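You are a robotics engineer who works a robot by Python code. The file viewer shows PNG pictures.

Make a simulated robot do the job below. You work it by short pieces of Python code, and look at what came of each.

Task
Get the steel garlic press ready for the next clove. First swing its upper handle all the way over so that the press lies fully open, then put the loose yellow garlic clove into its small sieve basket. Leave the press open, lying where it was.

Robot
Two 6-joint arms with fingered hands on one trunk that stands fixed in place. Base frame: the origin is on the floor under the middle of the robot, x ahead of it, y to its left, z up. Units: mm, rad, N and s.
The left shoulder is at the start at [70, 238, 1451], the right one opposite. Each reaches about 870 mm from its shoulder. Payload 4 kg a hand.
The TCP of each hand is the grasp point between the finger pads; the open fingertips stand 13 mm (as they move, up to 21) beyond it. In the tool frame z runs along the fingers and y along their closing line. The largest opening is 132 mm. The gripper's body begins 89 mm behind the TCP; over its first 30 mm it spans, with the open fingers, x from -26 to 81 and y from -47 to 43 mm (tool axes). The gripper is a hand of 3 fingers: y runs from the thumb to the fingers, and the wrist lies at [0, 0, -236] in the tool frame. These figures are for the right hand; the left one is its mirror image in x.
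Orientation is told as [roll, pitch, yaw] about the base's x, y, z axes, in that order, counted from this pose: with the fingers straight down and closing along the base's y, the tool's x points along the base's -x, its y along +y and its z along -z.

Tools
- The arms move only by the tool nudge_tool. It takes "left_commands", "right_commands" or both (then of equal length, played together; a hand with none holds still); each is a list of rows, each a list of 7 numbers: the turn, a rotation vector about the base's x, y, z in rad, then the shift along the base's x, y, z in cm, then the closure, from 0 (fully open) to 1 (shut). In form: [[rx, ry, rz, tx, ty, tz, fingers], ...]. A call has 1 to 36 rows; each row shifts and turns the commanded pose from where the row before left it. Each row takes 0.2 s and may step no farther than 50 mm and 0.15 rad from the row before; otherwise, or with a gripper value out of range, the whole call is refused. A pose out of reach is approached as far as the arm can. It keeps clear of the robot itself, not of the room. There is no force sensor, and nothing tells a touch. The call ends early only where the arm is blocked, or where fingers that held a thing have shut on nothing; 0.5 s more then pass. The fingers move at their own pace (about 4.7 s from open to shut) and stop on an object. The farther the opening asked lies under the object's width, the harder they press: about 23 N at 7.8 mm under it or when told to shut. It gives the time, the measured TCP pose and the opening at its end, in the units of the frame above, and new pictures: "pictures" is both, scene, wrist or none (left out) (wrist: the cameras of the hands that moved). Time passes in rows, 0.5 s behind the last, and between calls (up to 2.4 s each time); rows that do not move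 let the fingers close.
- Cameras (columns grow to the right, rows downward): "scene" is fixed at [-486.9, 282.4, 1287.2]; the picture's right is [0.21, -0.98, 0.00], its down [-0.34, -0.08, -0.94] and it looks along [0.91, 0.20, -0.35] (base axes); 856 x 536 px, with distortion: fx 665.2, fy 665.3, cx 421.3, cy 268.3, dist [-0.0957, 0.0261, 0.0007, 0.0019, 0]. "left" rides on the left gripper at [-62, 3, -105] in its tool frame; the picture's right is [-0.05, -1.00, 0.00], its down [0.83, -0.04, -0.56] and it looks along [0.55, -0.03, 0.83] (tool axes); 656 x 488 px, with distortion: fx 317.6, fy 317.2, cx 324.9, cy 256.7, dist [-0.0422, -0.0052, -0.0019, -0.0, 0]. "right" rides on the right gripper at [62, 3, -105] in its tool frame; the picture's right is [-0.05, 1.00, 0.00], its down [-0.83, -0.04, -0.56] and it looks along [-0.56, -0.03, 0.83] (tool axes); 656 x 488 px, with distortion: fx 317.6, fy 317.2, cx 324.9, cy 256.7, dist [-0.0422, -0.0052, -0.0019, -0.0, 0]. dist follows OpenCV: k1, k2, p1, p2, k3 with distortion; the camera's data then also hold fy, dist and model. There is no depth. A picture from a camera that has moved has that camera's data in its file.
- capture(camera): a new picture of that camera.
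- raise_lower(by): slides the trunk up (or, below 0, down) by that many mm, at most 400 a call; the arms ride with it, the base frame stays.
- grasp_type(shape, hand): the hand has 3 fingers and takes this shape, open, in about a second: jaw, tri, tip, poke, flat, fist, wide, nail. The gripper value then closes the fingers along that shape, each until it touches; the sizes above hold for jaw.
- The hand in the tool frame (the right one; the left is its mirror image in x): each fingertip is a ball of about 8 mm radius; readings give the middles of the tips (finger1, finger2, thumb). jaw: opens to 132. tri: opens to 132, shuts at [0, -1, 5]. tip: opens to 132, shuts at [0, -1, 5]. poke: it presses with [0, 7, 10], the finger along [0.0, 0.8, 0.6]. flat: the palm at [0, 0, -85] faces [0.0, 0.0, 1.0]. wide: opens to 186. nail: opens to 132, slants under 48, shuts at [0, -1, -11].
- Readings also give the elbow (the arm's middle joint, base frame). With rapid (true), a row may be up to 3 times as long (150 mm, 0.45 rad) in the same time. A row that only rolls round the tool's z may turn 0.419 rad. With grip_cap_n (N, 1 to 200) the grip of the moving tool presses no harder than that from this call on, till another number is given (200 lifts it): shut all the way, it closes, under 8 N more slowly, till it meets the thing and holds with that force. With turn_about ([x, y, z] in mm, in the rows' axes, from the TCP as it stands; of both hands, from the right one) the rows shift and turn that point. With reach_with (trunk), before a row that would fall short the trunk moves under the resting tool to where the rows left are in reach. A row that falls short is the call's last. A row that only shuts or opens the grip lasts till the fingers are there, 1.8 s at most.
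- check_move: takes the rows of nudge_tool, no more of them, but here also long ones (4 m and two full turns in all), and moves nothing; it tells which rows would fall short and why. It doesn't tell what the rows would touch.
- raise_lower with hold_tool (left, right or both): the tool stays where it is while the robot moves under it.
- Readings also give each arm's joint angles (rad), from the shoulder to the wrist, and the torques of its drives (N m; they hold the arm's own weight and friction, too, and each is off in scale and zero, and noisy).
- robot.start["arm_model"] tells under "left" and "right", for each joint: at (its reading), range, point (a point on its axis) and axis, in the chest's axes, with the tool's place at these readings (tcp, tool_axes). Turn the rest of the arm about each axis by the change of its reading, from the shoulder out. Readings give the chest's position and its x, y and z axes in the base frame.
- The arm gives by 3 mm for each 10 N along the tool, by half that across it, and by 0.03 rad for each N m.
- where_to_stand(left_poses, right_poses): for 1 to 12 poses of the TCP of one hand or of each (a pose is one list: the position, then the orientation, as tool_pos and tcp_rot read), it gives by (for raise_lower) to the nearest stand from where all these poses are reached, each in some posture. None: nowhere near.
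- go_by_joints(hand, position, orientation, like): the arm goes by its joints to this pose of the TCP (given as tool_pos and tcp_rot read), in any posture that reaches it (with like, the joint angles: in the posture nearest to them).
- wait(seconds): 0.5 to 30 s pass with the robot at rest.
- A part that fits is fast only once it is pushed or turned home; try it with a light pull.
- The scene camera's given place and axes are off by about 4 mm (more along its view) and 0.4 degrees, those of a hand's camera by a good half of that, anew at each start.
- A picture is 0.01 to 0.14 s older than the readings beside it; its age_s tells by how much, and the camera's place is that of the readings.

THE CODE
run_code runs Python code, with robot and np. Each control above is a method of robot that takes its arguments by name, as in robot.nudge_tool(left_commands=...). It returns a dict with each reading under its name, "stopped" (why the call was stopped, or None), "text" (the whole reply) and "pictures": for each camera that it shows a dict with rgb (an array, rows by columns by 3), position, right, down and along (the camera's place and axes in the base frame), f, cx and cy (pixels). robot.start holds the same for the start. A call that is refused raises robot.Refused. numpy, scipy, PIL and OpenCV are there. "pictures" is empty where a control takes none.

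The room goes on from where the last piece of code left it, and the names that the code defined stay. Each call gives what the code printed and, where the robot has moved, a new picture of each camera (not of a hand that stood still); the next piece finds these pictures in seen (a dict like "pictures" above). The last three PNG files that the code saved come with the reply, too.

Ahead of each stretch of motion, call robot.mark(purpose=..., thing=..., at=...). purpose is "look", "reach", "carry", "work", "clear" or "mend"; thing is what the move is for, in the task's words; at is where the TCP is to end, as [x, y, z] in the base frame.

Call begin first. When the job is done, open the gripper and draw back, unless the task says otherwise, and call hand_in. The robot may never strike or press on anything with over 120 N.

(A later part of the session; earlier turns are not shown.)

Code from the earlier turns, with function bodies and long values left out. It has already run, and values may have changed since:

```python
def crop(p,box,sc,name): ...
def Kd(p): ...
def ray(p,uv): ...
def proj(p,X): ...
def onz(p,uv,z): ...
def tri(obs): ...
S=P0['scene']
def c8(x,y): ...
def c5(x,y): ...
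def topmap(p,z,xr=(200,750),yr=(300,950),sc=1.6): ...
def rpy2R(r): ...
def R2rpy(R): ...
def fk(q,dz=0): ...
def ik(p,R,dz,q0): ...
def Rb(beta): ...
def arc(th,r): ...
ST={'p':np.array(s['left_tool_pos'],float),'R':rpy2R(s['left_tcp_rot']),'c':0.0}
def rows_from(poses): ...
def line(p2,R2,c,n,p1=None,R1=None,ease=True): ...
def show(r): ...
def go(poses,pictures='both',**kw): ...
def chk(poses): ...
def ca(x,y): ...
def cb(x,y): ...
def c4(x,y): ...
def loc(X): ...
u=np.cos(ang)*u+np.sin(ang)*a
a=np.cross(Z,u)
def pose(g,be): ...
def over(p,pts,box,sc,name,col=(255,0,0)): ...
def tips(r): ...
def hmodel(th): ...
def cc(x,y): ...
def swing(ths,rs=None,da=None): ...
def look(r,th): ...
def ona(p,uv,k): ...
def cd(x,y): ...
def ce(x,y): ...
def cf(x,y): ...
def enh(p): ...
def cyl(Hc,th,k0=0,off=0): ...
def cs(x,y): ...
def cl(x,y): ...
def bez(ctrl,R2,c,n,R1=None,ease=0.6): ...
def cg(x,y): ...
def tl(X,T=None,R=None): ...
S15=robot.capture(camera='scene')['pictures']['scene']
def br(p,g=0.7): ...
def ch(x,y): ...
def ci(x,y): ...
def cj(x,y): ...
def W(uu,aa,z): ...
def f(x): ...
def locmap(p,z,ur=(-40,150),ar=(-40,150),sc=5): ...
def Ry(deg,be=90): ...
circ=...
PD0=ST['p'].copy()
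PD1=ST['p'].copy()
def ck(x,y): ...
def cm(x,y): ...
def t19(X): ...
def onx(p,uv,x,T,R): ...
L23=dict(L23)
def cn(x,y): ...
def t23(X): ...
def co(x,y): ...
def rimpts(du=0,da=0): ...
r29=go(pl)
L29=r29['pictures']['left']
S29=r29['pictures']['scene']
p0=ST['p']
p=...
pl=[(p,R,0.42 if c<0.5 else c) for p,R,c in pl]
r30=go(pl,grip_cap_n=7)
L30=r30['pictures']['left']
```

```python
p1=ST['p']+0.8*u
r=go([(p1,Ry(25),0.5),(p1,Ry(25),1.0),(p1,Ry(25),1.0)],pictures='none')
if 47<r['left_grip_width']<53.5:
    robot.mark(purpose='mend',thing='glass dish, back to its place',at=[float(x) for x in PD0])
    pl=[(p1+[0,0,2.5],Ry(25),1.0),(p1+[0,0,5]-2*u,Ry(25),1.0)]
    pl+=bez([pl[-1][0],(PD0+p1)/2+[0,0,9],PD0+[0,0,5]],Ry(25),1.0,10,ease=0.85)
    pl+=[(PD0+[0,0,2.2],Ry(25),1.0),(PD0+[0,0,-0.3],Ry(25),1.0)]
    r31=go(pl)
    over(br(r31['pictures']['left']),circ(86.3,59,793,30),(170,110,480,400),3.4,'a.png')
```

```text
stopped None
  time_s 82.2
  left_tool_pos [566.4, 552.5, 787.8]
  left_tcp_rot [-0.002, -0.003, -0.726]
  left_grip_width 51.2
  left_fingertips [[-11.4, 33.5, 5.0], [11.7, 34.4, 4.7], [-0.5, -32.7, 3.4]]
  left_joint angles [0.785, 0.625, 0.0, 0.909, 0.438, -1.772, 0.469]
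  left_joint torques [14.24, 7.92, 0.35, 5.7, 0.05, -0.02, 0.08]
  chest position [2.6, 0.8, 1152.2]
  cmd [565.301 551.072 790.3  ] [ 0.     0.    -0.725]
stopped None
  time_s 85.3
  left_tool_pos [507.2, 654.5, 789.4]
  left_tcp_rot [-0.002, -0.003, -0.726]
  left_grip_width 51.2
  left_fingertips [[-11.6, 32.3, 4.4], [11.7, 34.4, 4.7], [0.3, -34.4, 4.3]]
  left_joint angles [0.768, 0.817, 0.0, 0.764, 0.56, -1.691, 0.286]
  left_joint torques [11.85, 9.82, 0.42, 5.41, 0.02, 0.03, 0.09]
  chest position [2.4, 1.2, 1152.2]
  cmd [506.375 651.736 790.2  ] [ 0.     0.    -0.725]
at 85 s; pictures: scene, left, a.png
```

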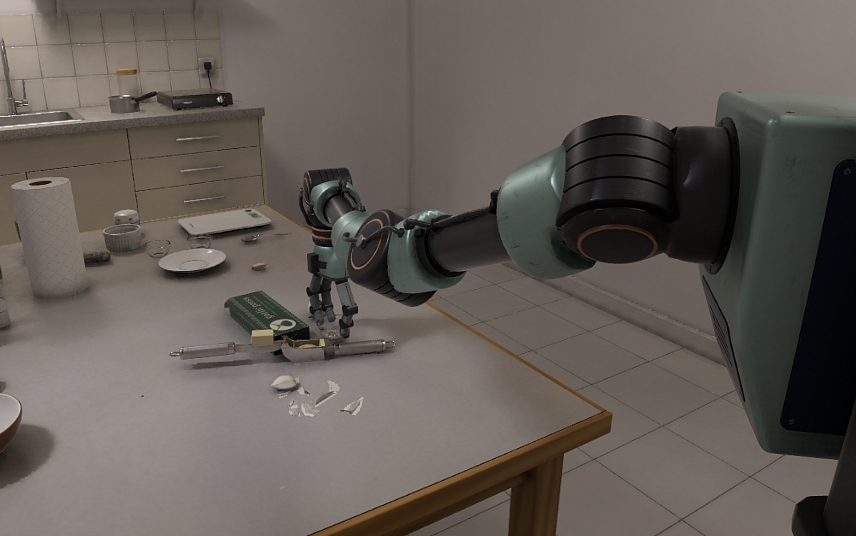

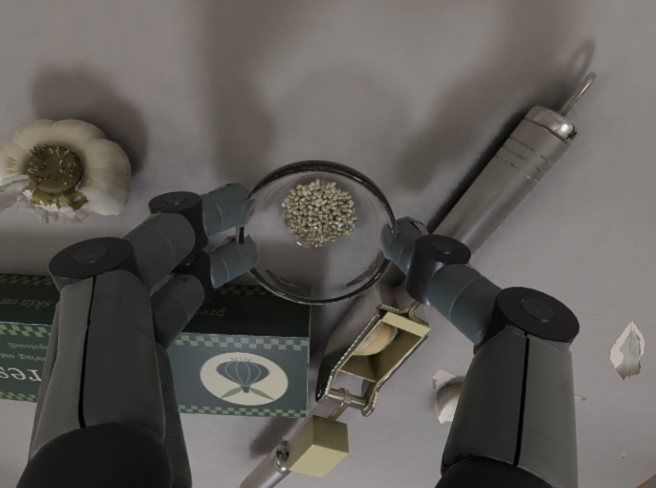

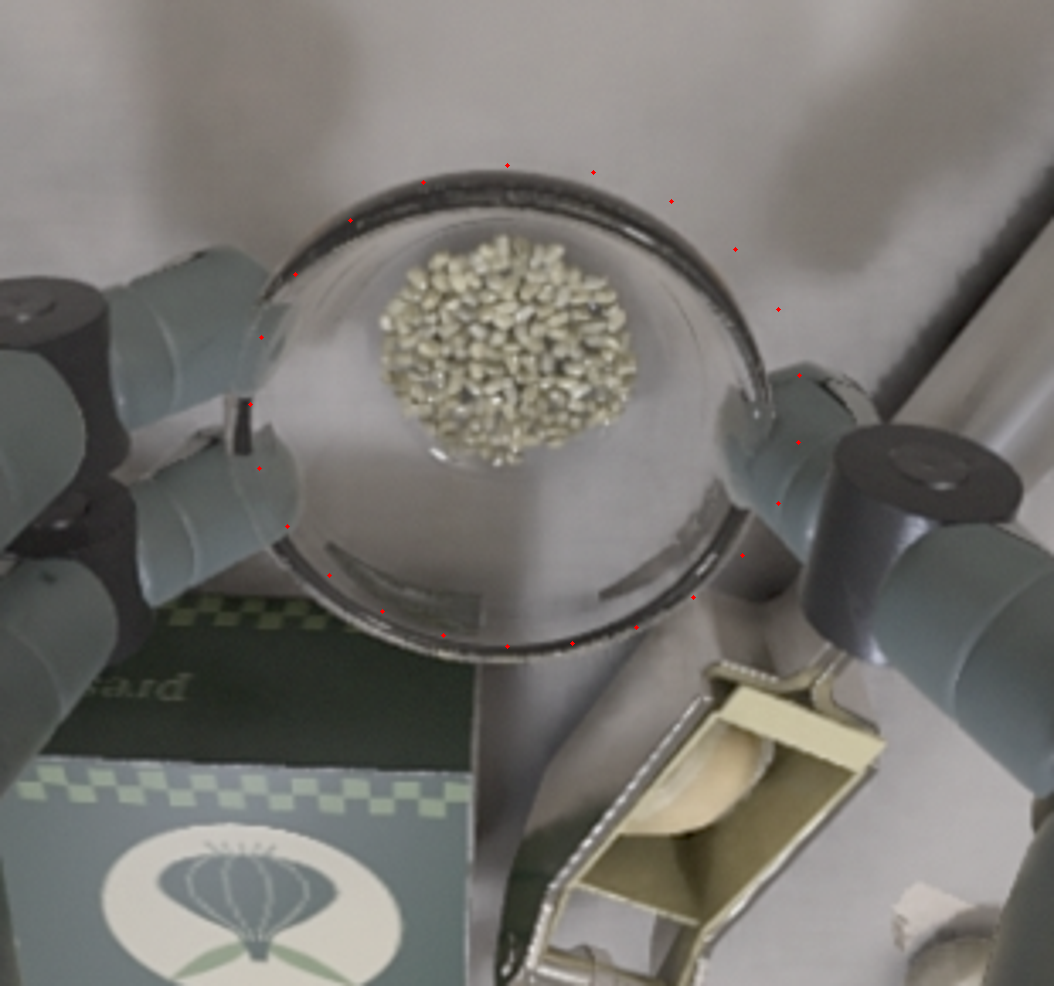

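```python
p=ST['p'].copy()
robot.mark(purpose='clear',thing='glass dish and garlic press',at=[float(p[0]),float(p[1]),1020.0])
pl=[(p,Ry(25),0.46)]+[(p+[0,0,d],Ry(25),0.46) for d in (5,14,25,36)]+[(p+[0,0,d],Ry(25),0.0) for d in (46,54,60)]
r32=go(pl,pictures='wrist')
r33=robot.raise_lower(by=170);show(r33)
SF=robot.capture(camera='scene')['pictures']['scene'];LF=robot.capture(camera='left')['pictures']['left']
over(br(SF),[],(160,280,420,425),4.5,'a.png')
over(br(S),[],(160,280,420,425),4.5,'b.png')
over(br(r32['pictures']['left']),[],(200,20,560,460),2.4,'c.png')
```

```text
stopped None
  time_s 88.1
  left_tool_pos [506.5, 651.8, 848.1]
  left_tcp_rot [0.0, -0.003, -0.726]
  left_grip_width 131.0
  left_fingertips [[-12.3, 74.8, 5.0], [11.7, 73.8, 5.9], [0.9, -75.1, 3.7]]
  left_joint angles [0.81, 0.857, 0.0, 0.867, 0.572, -1.829, 0.316]
  left_joint torques [12.75, 9.4, 0.67, 4.78, -0.05, -0.04, 0.04]
  chest position [2.2, 1.1, 1152.2]
  cmd [506.375 651.736 850.2  ] [ 0.     0.    -0.725]
stopped None
  time_s 90.8
  left_tool_pos [507.4, 653.1, 1017.2]
  left_tcp_rot [-0.002, -0.003, -0.726]
  left_grip_width 131.5
  left_fingertips [[-12.3, 74.8, 5.0], [11.7, 73.8, 5.9], [0.1, -75.9, 4.4]]
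  left_joint angles [0.81, 0.857, 0.0, 0.866, 0.572, -1.829, 0.314]
  left_joint torques [11.94, 10.17, 0.44, 5.36, 0.14, -0.06, 0.12]
  chest position [4.0, 2.3, 1321.8]
  cmd [506.375 651.736 850.2  ] [ 0.     0.    -0.725]
at 91 s; pictures: scene, right, left, a.png, b.png, c.png
```

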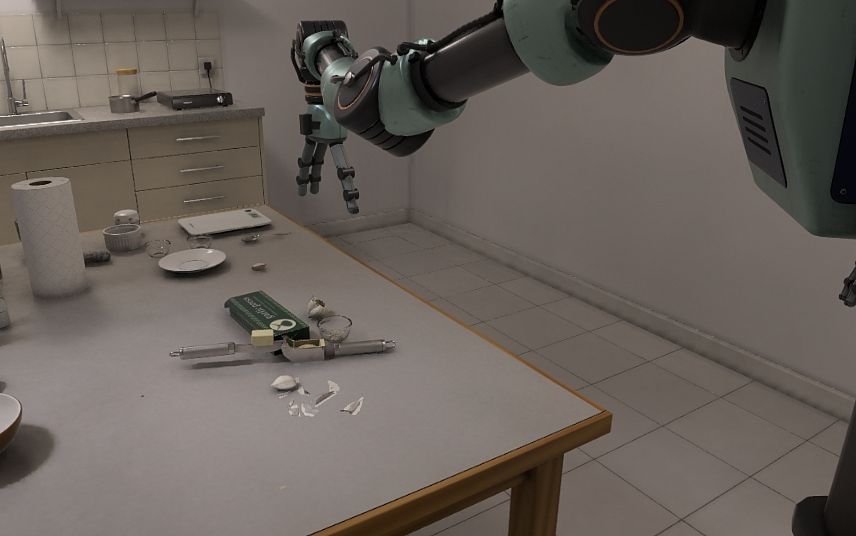

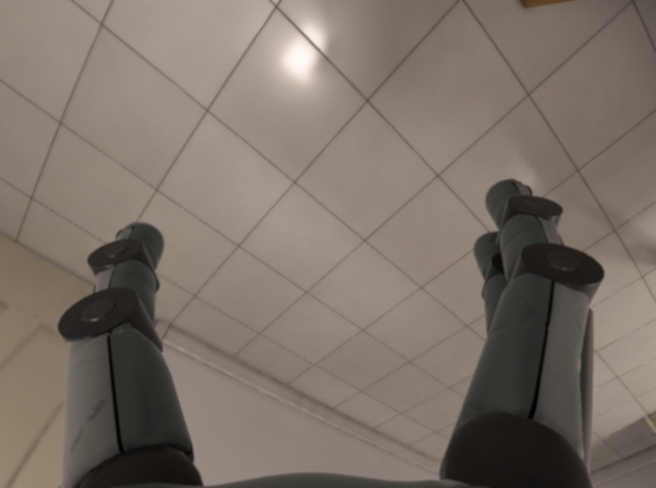

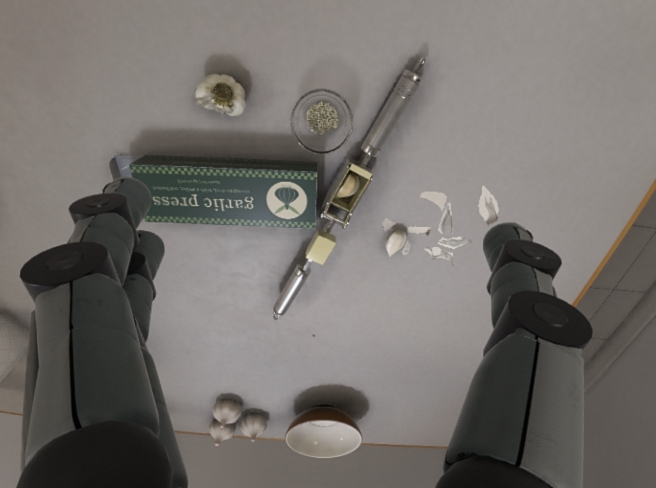

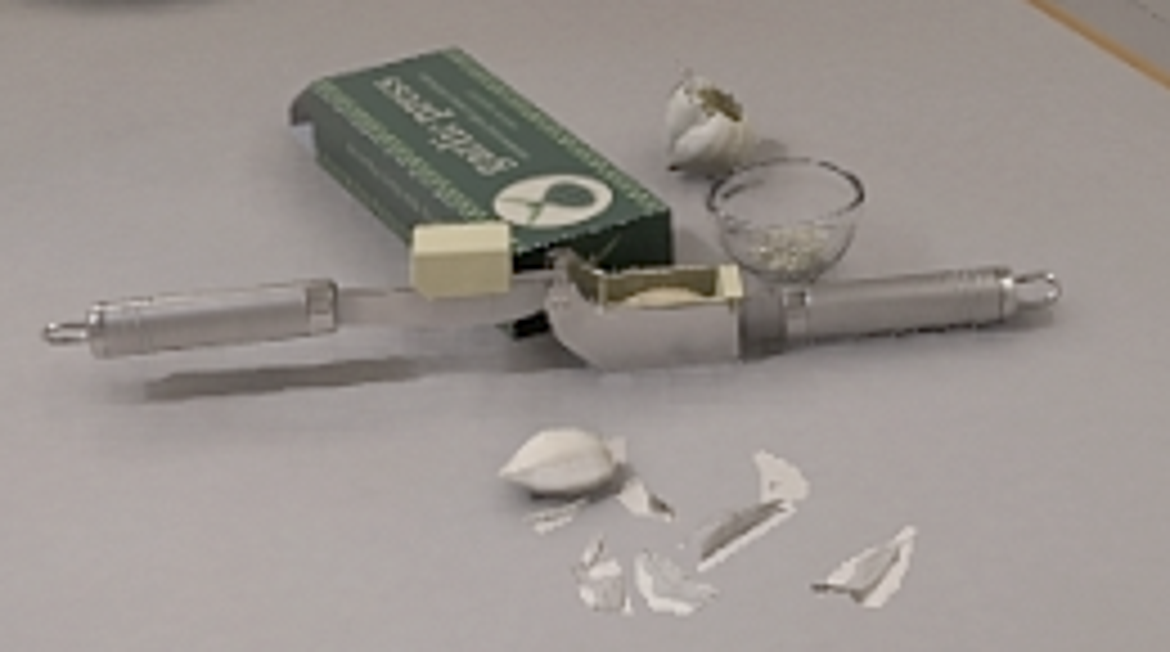

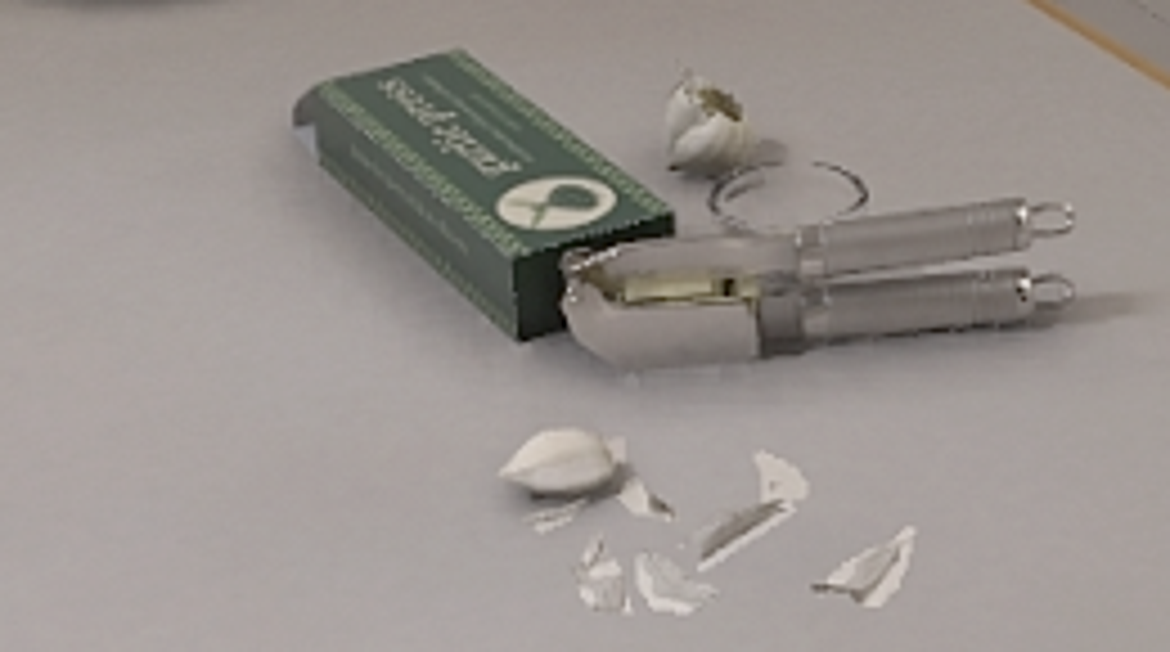

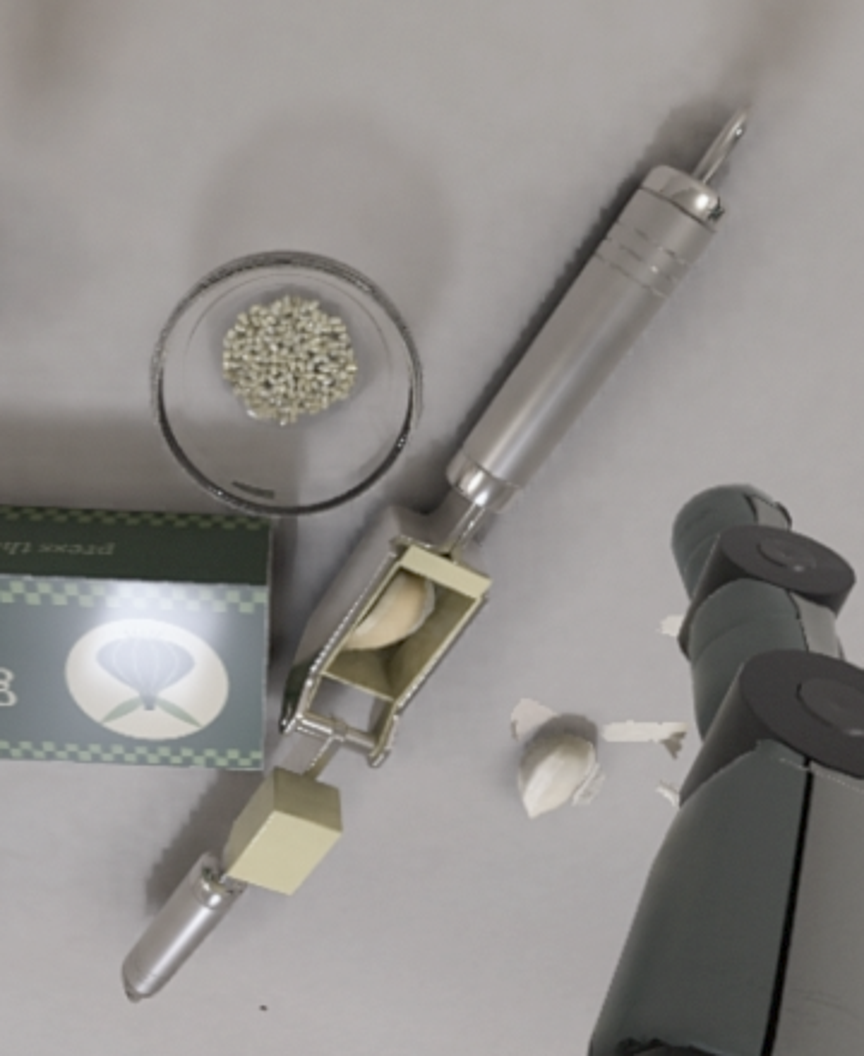

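Request:
hand_in()

```text
Handed in.
```

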